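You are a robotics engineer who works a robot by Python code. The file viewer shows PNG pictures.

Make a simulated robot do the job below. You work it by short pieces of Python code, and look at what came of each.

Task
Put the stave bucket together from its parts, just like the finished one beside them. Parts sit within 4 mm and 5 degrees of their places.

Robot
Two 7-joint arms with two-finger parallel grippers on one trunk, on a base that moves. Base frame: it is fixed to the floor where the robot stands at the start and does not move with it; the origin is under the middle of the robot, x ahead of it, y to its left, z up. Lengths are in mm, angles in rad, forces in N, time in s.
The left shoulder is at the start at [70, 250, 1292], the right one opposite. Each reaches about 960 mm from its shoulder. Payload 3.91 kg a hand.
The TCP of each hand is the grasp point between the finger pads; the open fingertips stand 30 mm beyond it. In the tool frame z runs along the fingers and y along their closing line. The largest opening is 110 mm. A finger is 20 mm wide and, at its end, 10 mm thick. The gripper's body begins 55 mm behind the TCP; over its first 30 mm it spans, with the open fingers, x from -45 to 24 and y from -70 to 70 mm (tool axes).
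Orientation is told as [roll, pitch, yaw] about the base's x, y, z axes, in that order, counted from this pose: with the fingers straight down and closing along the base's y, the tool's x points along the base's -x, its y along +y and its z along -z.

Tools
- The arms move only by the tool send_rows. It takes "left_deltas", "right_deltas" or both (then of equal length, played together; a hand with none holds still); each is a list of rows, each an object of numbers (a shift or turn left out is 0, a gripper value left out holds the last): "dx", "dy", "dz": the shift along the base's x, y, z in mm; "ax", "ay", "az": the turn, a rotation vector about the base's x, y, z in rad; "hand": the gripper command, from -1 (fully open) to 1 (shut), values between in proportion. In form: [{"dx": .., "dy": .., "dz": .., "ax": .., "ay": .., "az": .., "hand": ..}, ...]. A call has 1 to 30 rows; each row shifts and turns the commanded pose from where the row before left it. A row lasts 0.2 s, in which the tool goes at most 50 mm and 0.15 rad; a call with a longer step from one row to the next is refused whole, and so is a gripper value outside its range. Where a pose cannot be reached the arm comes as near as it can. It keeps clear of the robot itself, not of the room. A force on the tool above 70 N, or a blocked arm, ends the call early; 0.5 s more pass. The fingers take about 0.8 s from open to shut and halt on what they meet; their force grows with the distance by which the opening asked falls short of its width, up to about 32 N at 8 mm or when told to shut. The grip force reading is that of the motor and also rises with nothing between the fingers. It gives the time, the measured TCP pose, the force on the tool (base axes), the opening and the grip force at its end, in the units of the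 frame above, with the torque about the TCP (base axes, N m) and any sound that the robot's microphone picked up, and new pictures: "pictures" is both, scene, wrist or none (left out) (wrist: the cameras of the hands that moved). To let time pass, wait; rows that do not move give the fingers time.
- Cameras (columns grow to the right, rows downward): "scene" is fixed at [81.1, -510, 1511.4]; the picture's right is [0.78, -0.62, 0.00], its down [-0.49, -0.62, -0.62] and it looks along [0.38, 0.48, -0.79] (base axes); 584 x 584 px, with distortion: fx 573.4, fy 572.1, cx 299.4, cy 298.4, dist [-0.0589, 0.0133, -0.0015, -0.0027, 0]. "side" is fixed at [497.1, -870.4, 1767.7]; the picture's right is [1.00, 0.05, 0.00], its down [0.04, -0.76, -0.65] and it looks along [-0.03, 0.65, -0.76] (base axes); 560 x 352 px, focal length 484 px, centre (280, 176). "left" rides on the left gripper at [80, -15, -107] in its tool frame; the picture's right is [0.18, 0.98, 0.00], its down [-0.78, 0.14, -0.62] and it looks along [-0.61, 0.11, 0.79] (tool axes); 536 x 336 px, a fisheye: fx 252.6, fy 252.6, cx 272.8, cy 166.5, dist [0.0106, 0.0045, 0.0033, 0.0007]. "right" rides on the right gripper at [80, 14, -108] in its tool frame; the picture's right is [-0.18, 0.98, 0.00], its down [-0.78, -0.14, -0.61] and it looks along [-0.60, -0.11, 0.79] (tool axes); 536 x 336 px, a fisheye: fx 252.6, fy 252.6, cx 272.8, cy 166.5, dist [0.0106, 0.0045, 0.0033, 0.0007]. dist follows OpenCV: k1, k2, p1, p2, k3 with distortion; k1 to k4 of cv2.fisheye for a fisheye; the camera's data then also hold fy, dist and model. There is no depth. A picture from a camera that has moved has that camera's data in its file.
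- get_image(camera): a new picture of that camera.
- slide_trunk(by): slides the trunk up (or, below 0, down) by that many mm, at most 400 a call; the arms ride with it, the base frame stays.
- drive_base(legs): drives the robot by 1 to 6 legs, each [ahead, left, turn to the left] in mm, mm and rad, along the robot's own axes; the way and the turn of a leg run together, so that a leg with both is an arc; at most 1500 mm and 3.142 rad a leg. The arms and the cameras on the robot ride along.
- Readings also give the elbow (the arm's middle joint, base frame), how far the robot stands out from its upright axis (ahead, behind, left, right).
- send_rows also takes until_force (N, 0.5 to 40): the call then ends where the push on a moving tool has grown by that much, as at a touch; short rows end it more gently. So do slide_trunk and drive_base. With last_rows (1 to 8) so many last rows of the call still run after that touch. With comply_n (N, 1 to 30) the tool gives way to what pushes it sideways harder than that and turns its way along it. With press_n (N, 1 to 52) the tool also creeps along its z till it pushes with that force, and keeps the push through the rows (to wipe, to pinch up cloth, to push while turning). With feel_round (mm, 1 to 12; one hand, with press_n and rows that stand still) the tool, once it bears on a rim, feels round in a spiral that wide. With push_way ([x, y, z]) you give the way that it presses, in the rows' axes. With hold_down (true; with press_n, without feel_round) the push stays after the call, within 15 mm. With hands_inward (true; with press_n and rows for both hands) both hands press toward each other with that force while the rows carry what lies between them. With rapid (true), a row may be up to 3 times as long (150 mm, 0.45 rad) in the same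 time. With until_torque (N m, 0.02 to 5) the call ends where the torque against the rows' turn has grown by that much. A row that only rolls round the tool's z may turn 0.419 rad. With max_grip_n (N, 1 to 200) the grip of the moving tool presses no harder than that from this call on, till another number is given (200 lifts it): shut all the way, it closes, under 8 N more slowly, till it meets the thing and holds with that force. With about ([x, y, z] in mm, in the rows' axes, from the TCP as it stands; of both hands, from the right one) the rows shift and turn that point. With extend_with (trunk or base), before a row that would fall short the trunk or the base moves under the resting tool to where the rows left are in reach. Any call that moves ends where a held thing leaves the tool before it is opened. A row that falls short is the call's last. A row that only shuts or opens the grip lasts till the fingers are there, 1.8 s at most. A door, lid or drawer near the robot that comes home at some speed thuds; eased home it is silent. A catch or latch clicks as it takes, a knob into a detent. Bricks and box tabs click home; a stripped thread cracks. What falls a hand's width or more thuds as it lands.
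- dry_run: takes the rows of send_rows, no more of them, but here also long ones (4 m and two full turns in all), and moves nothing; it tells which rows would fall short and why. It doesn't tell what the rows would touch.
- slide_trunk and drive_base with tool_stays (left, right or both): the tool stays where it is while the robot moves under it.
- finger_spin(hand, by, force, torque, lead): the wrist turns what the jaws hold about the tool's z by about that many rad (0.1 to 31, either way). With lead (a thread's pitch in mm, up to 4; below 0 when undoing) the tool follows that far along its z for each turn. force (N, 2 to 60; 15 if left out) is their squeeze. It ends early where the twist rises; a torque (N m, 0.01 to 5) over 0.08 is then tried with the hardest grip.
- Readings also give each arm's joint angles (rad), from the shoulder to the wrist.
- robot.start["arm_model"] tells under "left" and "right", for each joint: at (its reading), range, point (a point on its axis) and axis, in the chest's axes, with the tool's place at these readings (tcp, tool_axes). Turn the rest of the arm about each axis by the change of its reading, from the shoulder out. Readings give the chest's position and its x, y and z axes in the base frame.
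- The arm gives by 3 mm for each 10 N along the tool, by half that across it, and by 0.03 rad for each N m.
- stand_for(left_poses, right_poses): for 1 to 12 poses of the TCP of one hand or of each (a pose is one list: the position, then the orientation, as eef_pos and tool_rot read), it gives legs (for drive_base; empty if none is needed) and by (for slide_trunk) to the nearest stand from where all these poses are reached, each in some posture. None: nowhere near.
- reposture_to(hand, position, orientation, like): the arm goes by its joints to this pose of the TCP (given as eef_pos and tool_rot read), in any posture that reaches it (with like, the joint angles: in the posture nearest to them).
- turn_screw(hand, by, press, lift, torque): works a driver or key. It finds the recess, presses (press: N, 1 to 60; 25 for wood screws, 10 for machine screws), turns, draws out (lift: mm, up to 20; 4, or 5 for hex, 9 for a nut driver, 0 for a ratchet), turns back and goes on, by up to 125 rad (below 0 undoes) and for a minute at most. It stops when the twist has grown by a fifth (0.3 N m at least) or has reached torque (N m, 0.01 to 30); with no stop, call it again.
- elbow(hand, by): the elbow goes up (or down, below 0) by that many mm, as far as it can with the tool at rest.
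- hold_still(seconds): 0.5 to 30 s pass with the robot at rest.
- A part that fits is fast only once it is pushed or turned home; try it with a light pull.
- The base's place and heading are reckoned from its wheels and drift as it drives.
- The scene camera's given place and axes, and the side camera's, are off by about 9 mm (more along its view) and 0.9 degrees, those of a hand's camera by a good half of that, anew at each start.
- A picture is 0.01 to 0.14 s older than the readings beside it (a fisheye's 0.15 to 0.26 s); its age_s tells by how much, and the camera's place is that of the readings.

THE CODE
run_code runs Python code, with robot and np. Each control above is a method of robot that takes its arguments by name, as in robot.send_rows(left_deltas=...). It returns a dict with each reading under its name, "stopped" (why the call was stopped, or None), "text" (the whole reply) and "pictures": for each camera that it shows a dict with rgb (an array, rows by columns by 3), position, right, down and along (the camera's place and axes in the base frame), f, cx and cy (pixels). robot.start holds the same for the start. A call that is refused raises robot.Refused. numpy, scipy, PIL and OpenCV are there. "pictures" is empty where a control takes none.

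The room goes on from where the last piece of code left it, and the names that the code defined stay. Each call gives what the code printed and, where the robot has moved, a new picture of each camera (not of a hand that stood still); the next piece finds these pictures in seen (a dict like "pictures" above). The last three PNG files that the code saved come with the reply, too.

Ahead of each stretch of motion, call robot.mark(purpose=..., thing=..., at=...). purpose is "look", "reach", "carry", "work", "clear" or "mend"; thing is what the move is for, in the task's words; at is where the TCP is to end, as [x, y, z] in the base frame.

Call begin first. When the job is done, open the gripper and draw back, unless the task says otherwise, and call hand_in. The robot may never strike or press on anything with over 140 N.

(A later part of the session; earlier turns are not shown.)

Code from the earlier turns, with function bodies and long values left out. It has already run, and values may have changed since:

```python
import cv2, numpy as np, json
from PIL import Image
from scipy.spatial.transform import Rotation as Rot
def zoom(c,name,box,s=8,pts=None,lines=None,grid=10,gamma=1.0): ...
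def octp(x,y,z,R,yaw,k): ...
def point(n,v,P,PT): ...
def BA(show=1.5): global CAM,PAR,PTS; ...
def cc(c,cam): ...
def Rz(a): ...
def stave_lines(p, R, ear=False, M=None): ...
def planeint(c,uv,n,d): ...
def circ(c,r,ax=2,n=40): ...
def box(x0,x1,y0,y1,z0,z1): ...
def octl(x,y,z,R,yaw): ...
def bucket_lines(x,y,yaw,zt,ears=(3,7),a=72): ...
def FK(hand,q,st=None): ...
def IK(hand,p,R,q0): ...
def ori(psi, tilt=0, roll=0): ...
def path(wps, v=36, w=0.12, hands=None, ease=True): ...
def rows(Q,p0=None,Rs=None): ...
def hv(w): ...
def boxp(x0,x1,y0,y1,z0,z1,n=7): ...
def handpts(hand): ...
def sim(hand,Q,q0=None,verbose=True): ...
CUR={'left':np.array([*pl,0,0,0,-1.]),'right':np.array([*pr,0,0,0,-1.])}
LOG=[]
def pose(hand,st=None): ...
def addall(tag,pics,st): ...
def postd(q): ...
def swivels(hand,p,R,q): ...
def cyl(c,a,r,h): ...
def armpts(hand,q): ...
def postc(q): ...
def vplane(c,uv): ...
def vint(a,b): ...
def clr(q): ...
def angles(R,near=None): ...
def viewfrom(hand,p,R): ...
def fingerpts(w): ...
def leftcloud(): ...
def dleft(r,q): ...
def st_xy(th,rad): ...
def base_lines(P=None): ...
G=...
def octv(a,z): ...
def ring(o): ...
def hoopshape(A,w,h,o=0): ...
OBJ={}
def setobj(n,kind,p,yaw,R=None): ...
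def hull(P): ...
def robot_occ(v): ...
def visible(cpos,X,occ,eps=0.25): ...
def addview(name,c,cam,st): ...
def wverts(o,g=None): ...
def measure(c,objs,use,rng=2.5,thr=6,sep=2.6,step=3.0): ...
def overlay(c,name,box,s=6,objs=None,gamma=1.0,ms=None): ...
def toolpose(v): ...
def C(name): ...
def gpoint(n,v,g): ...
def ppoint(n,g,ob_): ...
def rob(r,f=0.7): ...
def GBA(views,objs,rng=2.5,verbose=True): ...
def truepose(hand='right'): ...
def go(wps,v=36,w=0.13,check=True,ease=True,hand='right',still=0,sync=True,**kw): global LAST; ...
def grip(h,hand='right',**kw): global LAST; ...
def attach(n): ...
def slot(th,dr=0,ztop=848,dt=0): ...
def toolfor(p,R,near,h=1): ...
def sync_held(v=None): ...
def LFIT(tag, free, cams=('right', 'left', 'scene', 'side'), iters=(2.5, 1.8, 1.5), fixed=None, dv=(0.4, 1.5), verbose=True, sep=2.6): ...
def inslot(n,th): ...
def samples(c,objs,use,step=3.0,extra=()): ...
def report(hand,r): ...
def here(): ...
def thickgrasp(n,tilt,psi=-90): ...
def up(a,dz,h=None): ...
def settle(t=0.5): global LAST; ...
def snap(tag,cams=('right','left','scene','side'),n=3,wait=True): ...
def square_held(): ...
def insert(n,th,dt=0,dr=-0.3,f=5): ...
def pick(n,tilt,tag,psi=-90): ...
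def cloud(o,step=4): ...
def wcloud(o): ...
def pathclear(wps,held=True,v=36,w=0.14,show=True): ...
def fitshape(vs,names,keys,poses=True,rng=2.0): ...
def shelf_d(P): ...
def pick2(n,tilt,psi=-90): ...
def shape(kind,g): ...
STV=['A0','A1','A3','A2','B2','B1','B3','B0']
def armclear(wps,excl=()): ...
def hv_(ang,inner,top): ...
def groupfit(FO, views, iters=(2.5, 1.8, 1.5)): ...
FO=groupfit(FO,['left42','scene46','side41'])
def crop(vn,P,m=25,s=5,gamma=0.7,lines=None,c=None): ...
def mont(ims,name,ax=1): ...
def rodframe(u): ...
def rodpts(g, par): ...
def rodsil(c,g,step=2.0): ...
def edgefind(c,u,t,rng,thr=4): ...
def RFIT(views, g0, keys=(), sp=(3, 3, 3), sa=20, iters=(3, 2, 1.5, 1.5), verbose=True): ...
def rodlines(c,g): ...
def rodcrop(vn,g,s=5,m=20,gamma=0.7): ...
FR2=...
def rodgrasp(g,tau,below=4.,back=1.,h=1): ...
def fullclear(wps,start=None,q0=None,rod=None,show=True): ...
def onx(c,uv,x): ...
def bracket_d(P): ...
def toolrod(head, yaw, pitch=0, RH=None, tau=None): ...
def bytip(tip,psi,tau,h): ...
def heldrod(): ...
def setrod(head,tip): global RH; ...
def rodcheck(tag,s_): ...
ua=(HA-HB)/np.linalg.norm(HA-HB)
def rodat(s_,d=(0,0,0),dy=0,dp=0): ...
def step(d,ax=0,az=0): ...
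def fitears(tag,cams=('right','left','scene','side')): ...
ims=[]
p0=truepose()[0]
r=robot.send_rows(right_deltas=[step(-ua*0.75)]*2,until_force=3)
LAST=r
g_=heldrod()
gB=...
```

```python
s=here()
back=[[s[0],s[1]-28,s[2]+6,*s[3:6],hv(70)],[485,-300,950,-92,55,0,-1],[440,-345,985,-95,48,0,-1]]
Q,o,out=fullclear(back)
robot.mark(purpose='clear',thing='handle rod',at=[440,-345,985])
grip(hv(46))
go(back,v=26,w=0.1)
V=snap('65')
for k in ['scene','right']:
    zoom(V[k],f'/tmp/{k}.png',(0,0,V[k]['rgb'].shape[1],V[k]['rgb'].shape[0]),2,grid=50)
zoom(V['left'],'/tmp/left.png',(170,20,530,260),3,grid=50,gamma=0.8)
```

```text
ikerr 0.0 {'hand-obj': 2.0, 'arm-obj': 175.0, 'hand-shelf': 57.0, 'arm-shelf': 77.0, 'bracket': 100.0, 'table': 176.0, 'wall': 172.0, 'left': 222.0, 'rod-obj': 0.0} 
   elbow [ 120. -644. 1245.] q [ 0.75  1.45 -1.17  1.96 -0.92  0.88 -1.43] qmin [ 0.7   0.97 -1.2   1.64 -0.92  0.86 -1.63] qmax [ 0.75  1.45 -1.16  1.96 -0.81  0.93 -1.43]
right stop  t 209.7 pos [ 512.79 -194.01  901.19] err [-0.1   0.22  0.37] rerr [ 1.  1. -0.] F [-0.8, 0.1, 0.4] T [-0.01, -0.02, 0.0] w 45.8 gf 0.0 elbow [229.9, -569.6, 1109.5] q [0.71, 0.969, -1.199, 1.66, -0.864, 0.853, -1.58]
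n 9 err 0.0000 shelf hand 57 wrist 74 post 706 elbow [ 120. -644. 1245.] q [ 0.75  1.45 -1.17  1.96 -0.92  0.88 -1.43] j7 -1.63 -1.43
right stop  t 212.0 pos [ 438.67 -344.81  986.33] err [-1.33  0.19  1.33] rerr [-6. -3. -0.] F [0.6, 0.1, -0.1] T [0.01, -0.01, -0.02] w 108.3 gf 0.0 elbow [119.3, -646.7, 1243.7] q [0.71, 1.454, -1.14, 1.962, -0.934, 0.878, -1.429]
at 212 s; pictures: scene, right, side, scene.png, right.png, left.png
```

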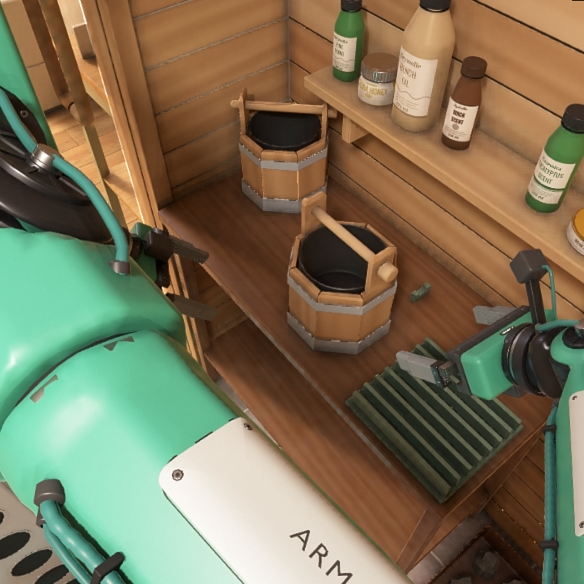

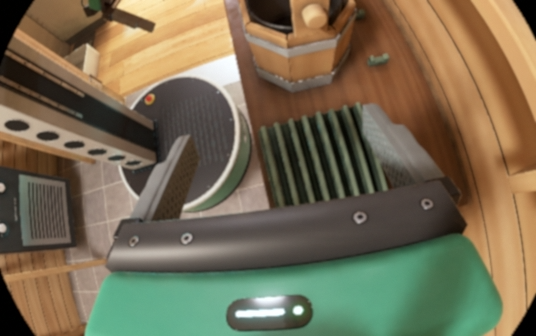

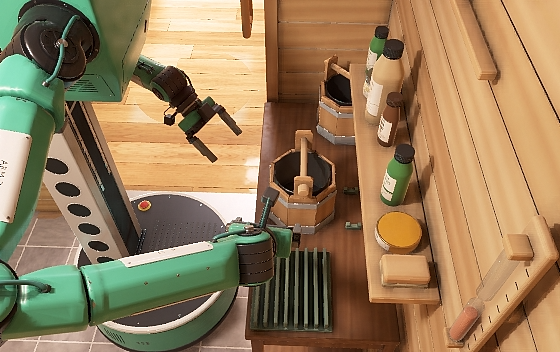

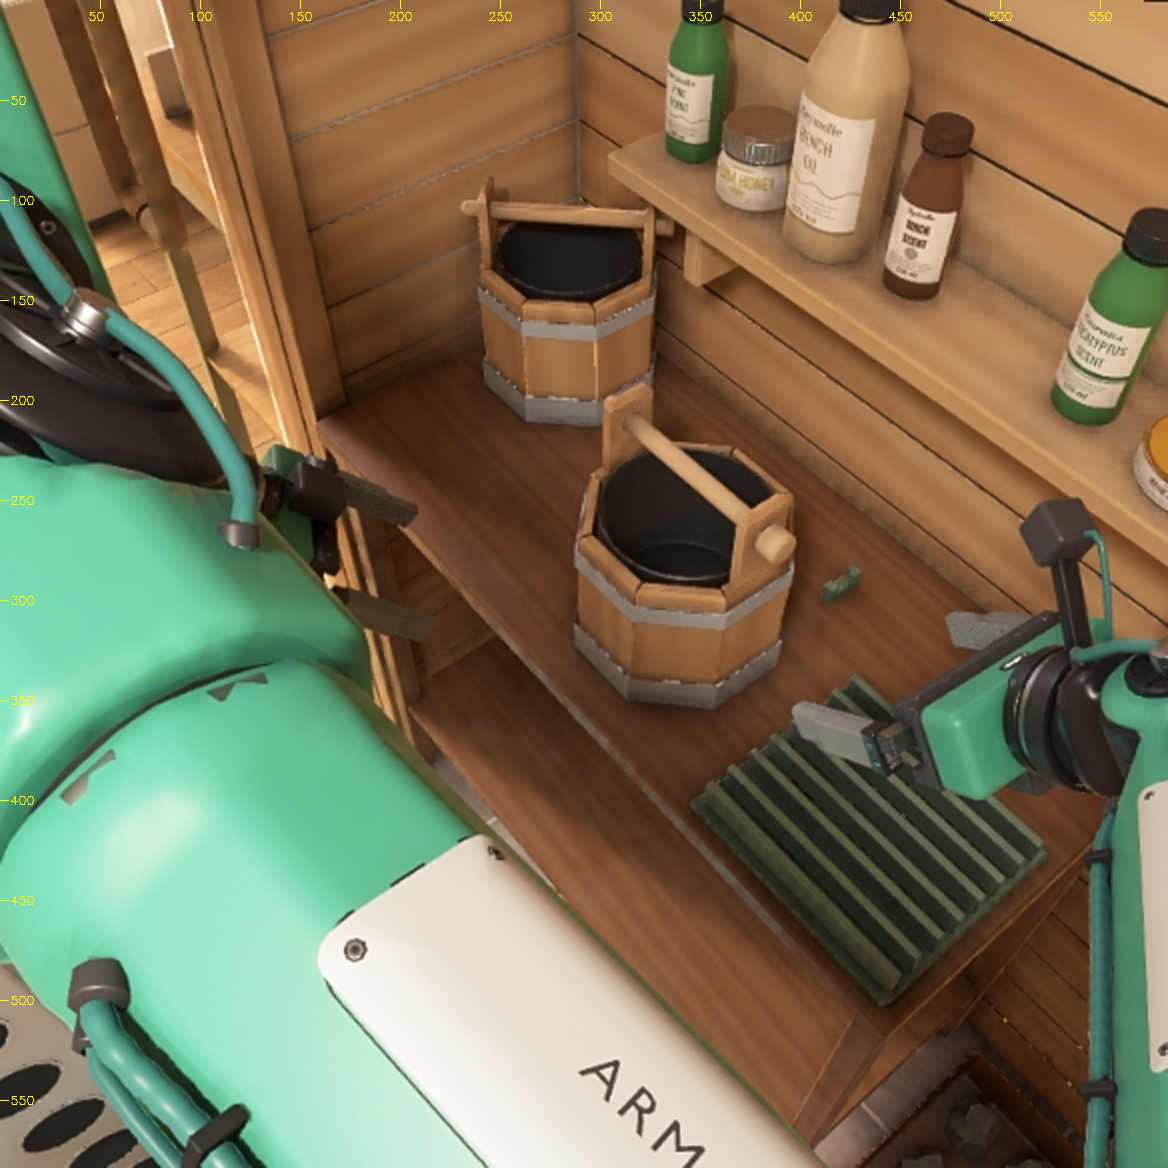

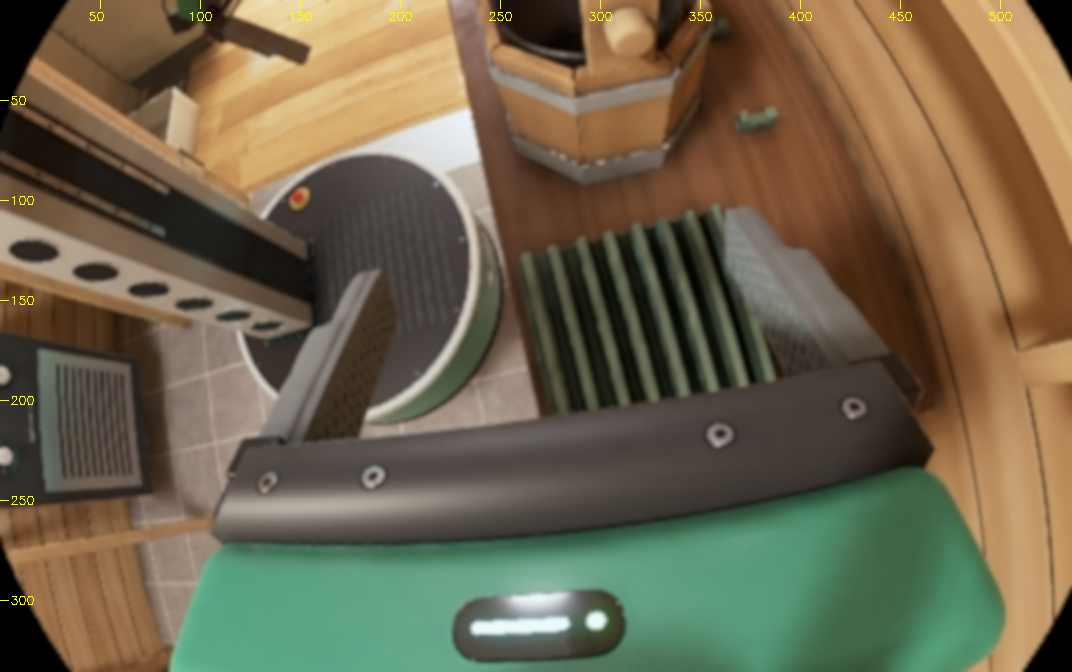

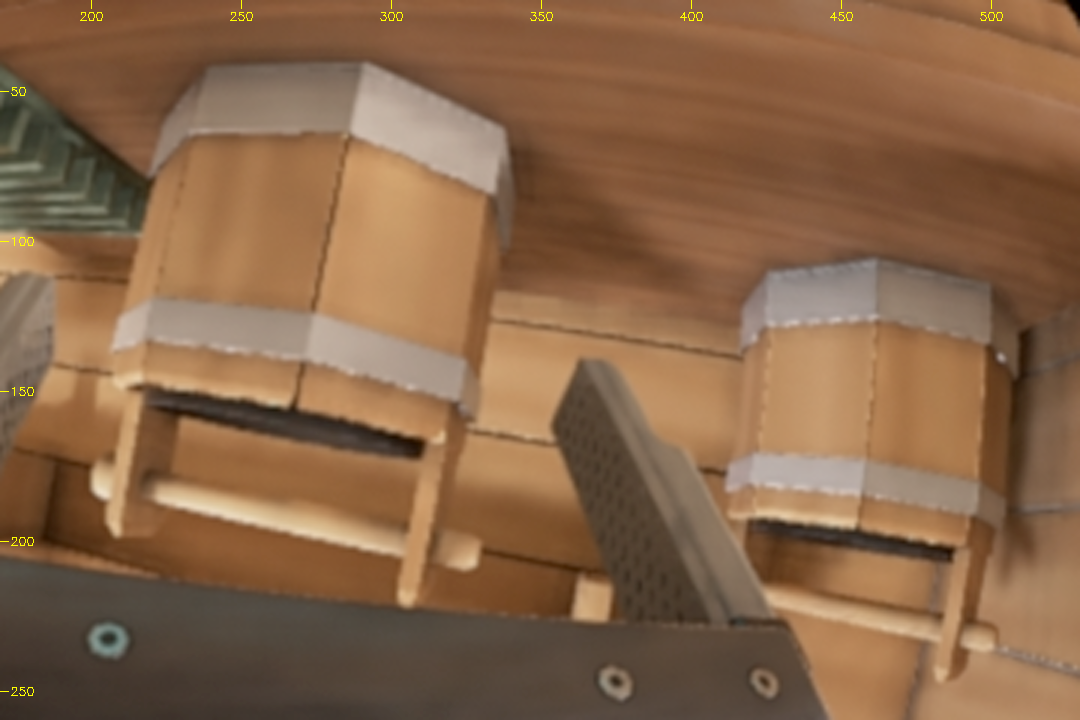

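```python
fr={n:(1.2,10) for n in STV};fr.update(hoop=(1.5,10),liner=(2,2,1.5,4,4,0.1))
V=LFIT('65',fr,iters=(2.5,1.8,1.5),verbose=False)
bc=OBJ['base']['p']
for k,n in enumerate(STV):
    o=OBJ[n];th=np.radians(45*k+0.4);e=np.array([np.cos(th),np.sin(th),0]);t=np.array([-e[1],e[0],0])
    print(n,'dr %.1f dt %.1f dz %.1f angle %.1f'%((o['p']-bc)@e-73.1,(o['p']-bc)@t,o['p'][2]-844.8,np.degrees(Rot.from_matrix(o['R']@Rz(th).T).magnitude())))
for n in ('hoop','liner'): print(n,(OBJ[n]['p']-bc).round(1),np.degrees(Rot.from_matrix(OBJ[n]['R']).as_rotvec()).round(1))
gF=RFIT({'left65':[(-30,-12),(30,145),(172,200)],'side65':[(-30,-4),(45,150)],'scene65':[(-30,-3),(45,145)],'right65':[(-30,-4)]},gB,sp=(2,2,2),sa=10)
print('rod head',(gF['p']-bc).round(1),'tip',(gF['p']+gF['u']*gF['L']-bc).round(1))
FO2=groupfit(FO,['left65','scene65','side65'])
b2=FO2['base']['p']
for n in ('base','hoop','liner','S3','S7'): print('finished',n,(FO2[n]['p']-b2).round(1),FO2[n]['p'].round(1))
FR3=RFIT({'scene65':[(-30,-4),(14,150),(170,200)],'side65':[(95,145)],'left65':[(20,140),(172,200)]},FR2,sp=(4,4,3))
print('finished rod head',np.hypot(*(FR3['p']-b2)[:2]).round(1),'tip',np.hypot(*(FR3['p']+FR3['u']*FR3['L']-b2)[:2]).round(1),'z',(FR3['p']-b2)[2].round(1))
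mont([C('scene0')['rgb'],C('scene65')['rgb']],'/tmp/r1.png',1)
mont([cv2.resize(C(v)['rgb'][:,200:],None,fx=2,fy=2) for v in ('side0','side65')],'/tmp/r2.png',1)
```

```text
A0 dr 0.4 dt -0.6 dz 0.3 angle 0.2
A1 dr 0.0 dt -1.0 dz -0.1 angle 0.3
A3 dr -0.2 dt -0.1 dz 1.0 angle 0.7
A2 dr 0.2 dt -0.1 dz 1.0 angle 1.1
B2 dr -0.4 dt -0.8 dz -0.1 angle 0.5
B1 dr 0.6 dt 0.2 dz 0.4 angle 0.1
B3 dr -1.6 dt 0.6 dz 2.2 angle 1.1
B0 dr 0.6 dt -0.6 dz 0.3 angle 0.5
hoop [  0.2   0.4 108.9] [-0.1  0.1  0.5]
liner [-1.1  1.1 34.3] [ 0.3 -0.4 -0. ]
{'left65': (68, 0.15), 'side65': (43, 0.21), 'scene65': (76, 0.18), 'right65': (23, 0.36)} 
 x [-0.1 -0.5 -0.1 -4.3  0. ] sd [0.3 0.4 0.3 3.1 3.2] 
 {'p': array([ 510.9, -161.9,  891.4]), 'u': array([-0.01,  1.  , -0.  ]), 'L': np.float64(184.2), 'r': np.float64(8.0), 'R': np.float64(12.7), 'hl': np.float64(18.8), 'c': np.float64(4.4)} tip [509.   22.3 891. ]
rod head [  1.4 -81.9 189.3] tip [ -0.5 102.3 189. ]
[-0.9 -0.8  0.5  4.7  0.7  1.8  0.3]
finished base [0. 0. 0.] [639.9 250.8 704.4]
finished hoop [  0.   0. 108.] [639.9 250.8 812.4]
finished liner [ 0.   0.  33.8] [639.9 250.8 738.2]
finished S3 [-52.4  51.  143. ] [587.5 301.8 847.4]
finished S7 [ 52.4 -51.  143. ] [692.3 199.9 847.4]
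{'scene65': (93, 0.16), 'side65': (14, 0.16), 'left65': (59, 0.17)} 
 x [-0.5 -1.   0.6  1.9  0.1] sd [0.8 0.8 0.5 8.7 4.9] 
 {'p': array([697.5, 192.2, 891.8]), 'u': array([-0.71,  0.7 , -0.  ]), 'L': np.float64(184.2), 'r': np.float64(8.0), 'R': np.float64(12.7), 'hl': np.float64(18.8), 'c': np.float64(4.4)} tip [566.2 321.4 891.7]
finished rod head 82.3 tip 102.0 z 187.4
at 212 s; pictures: r1.png, r2.png
```

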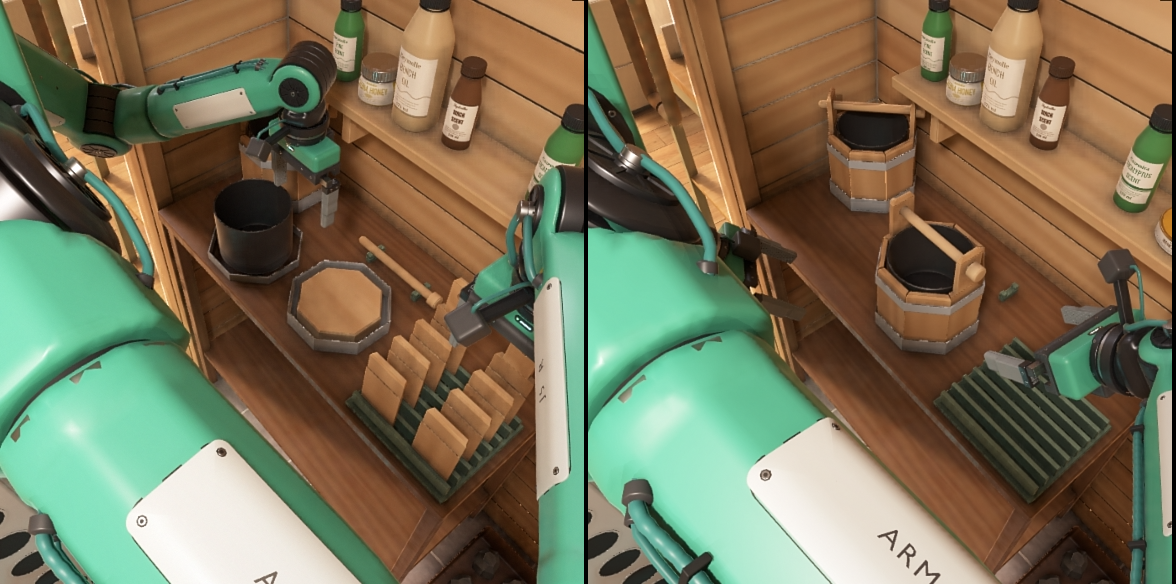

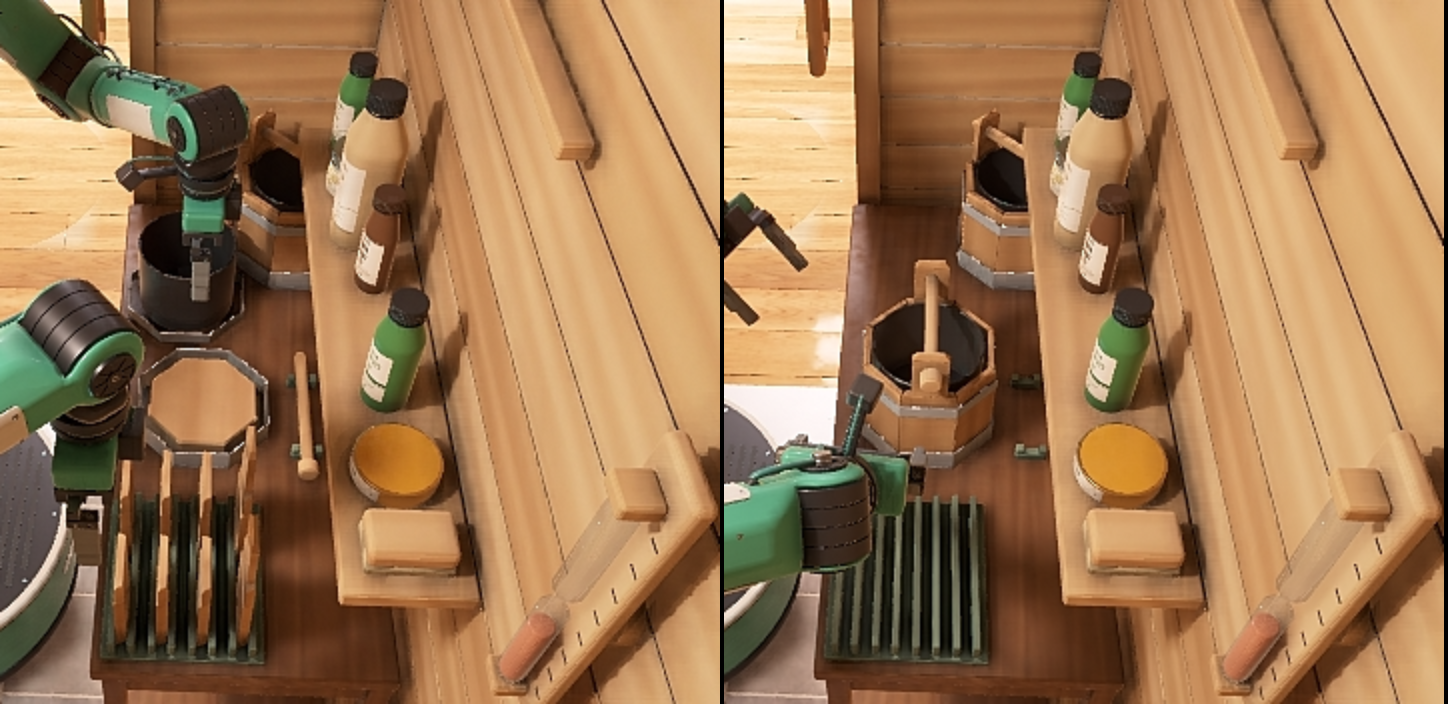

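Request:
hand_in()

```text
Handed in.
```

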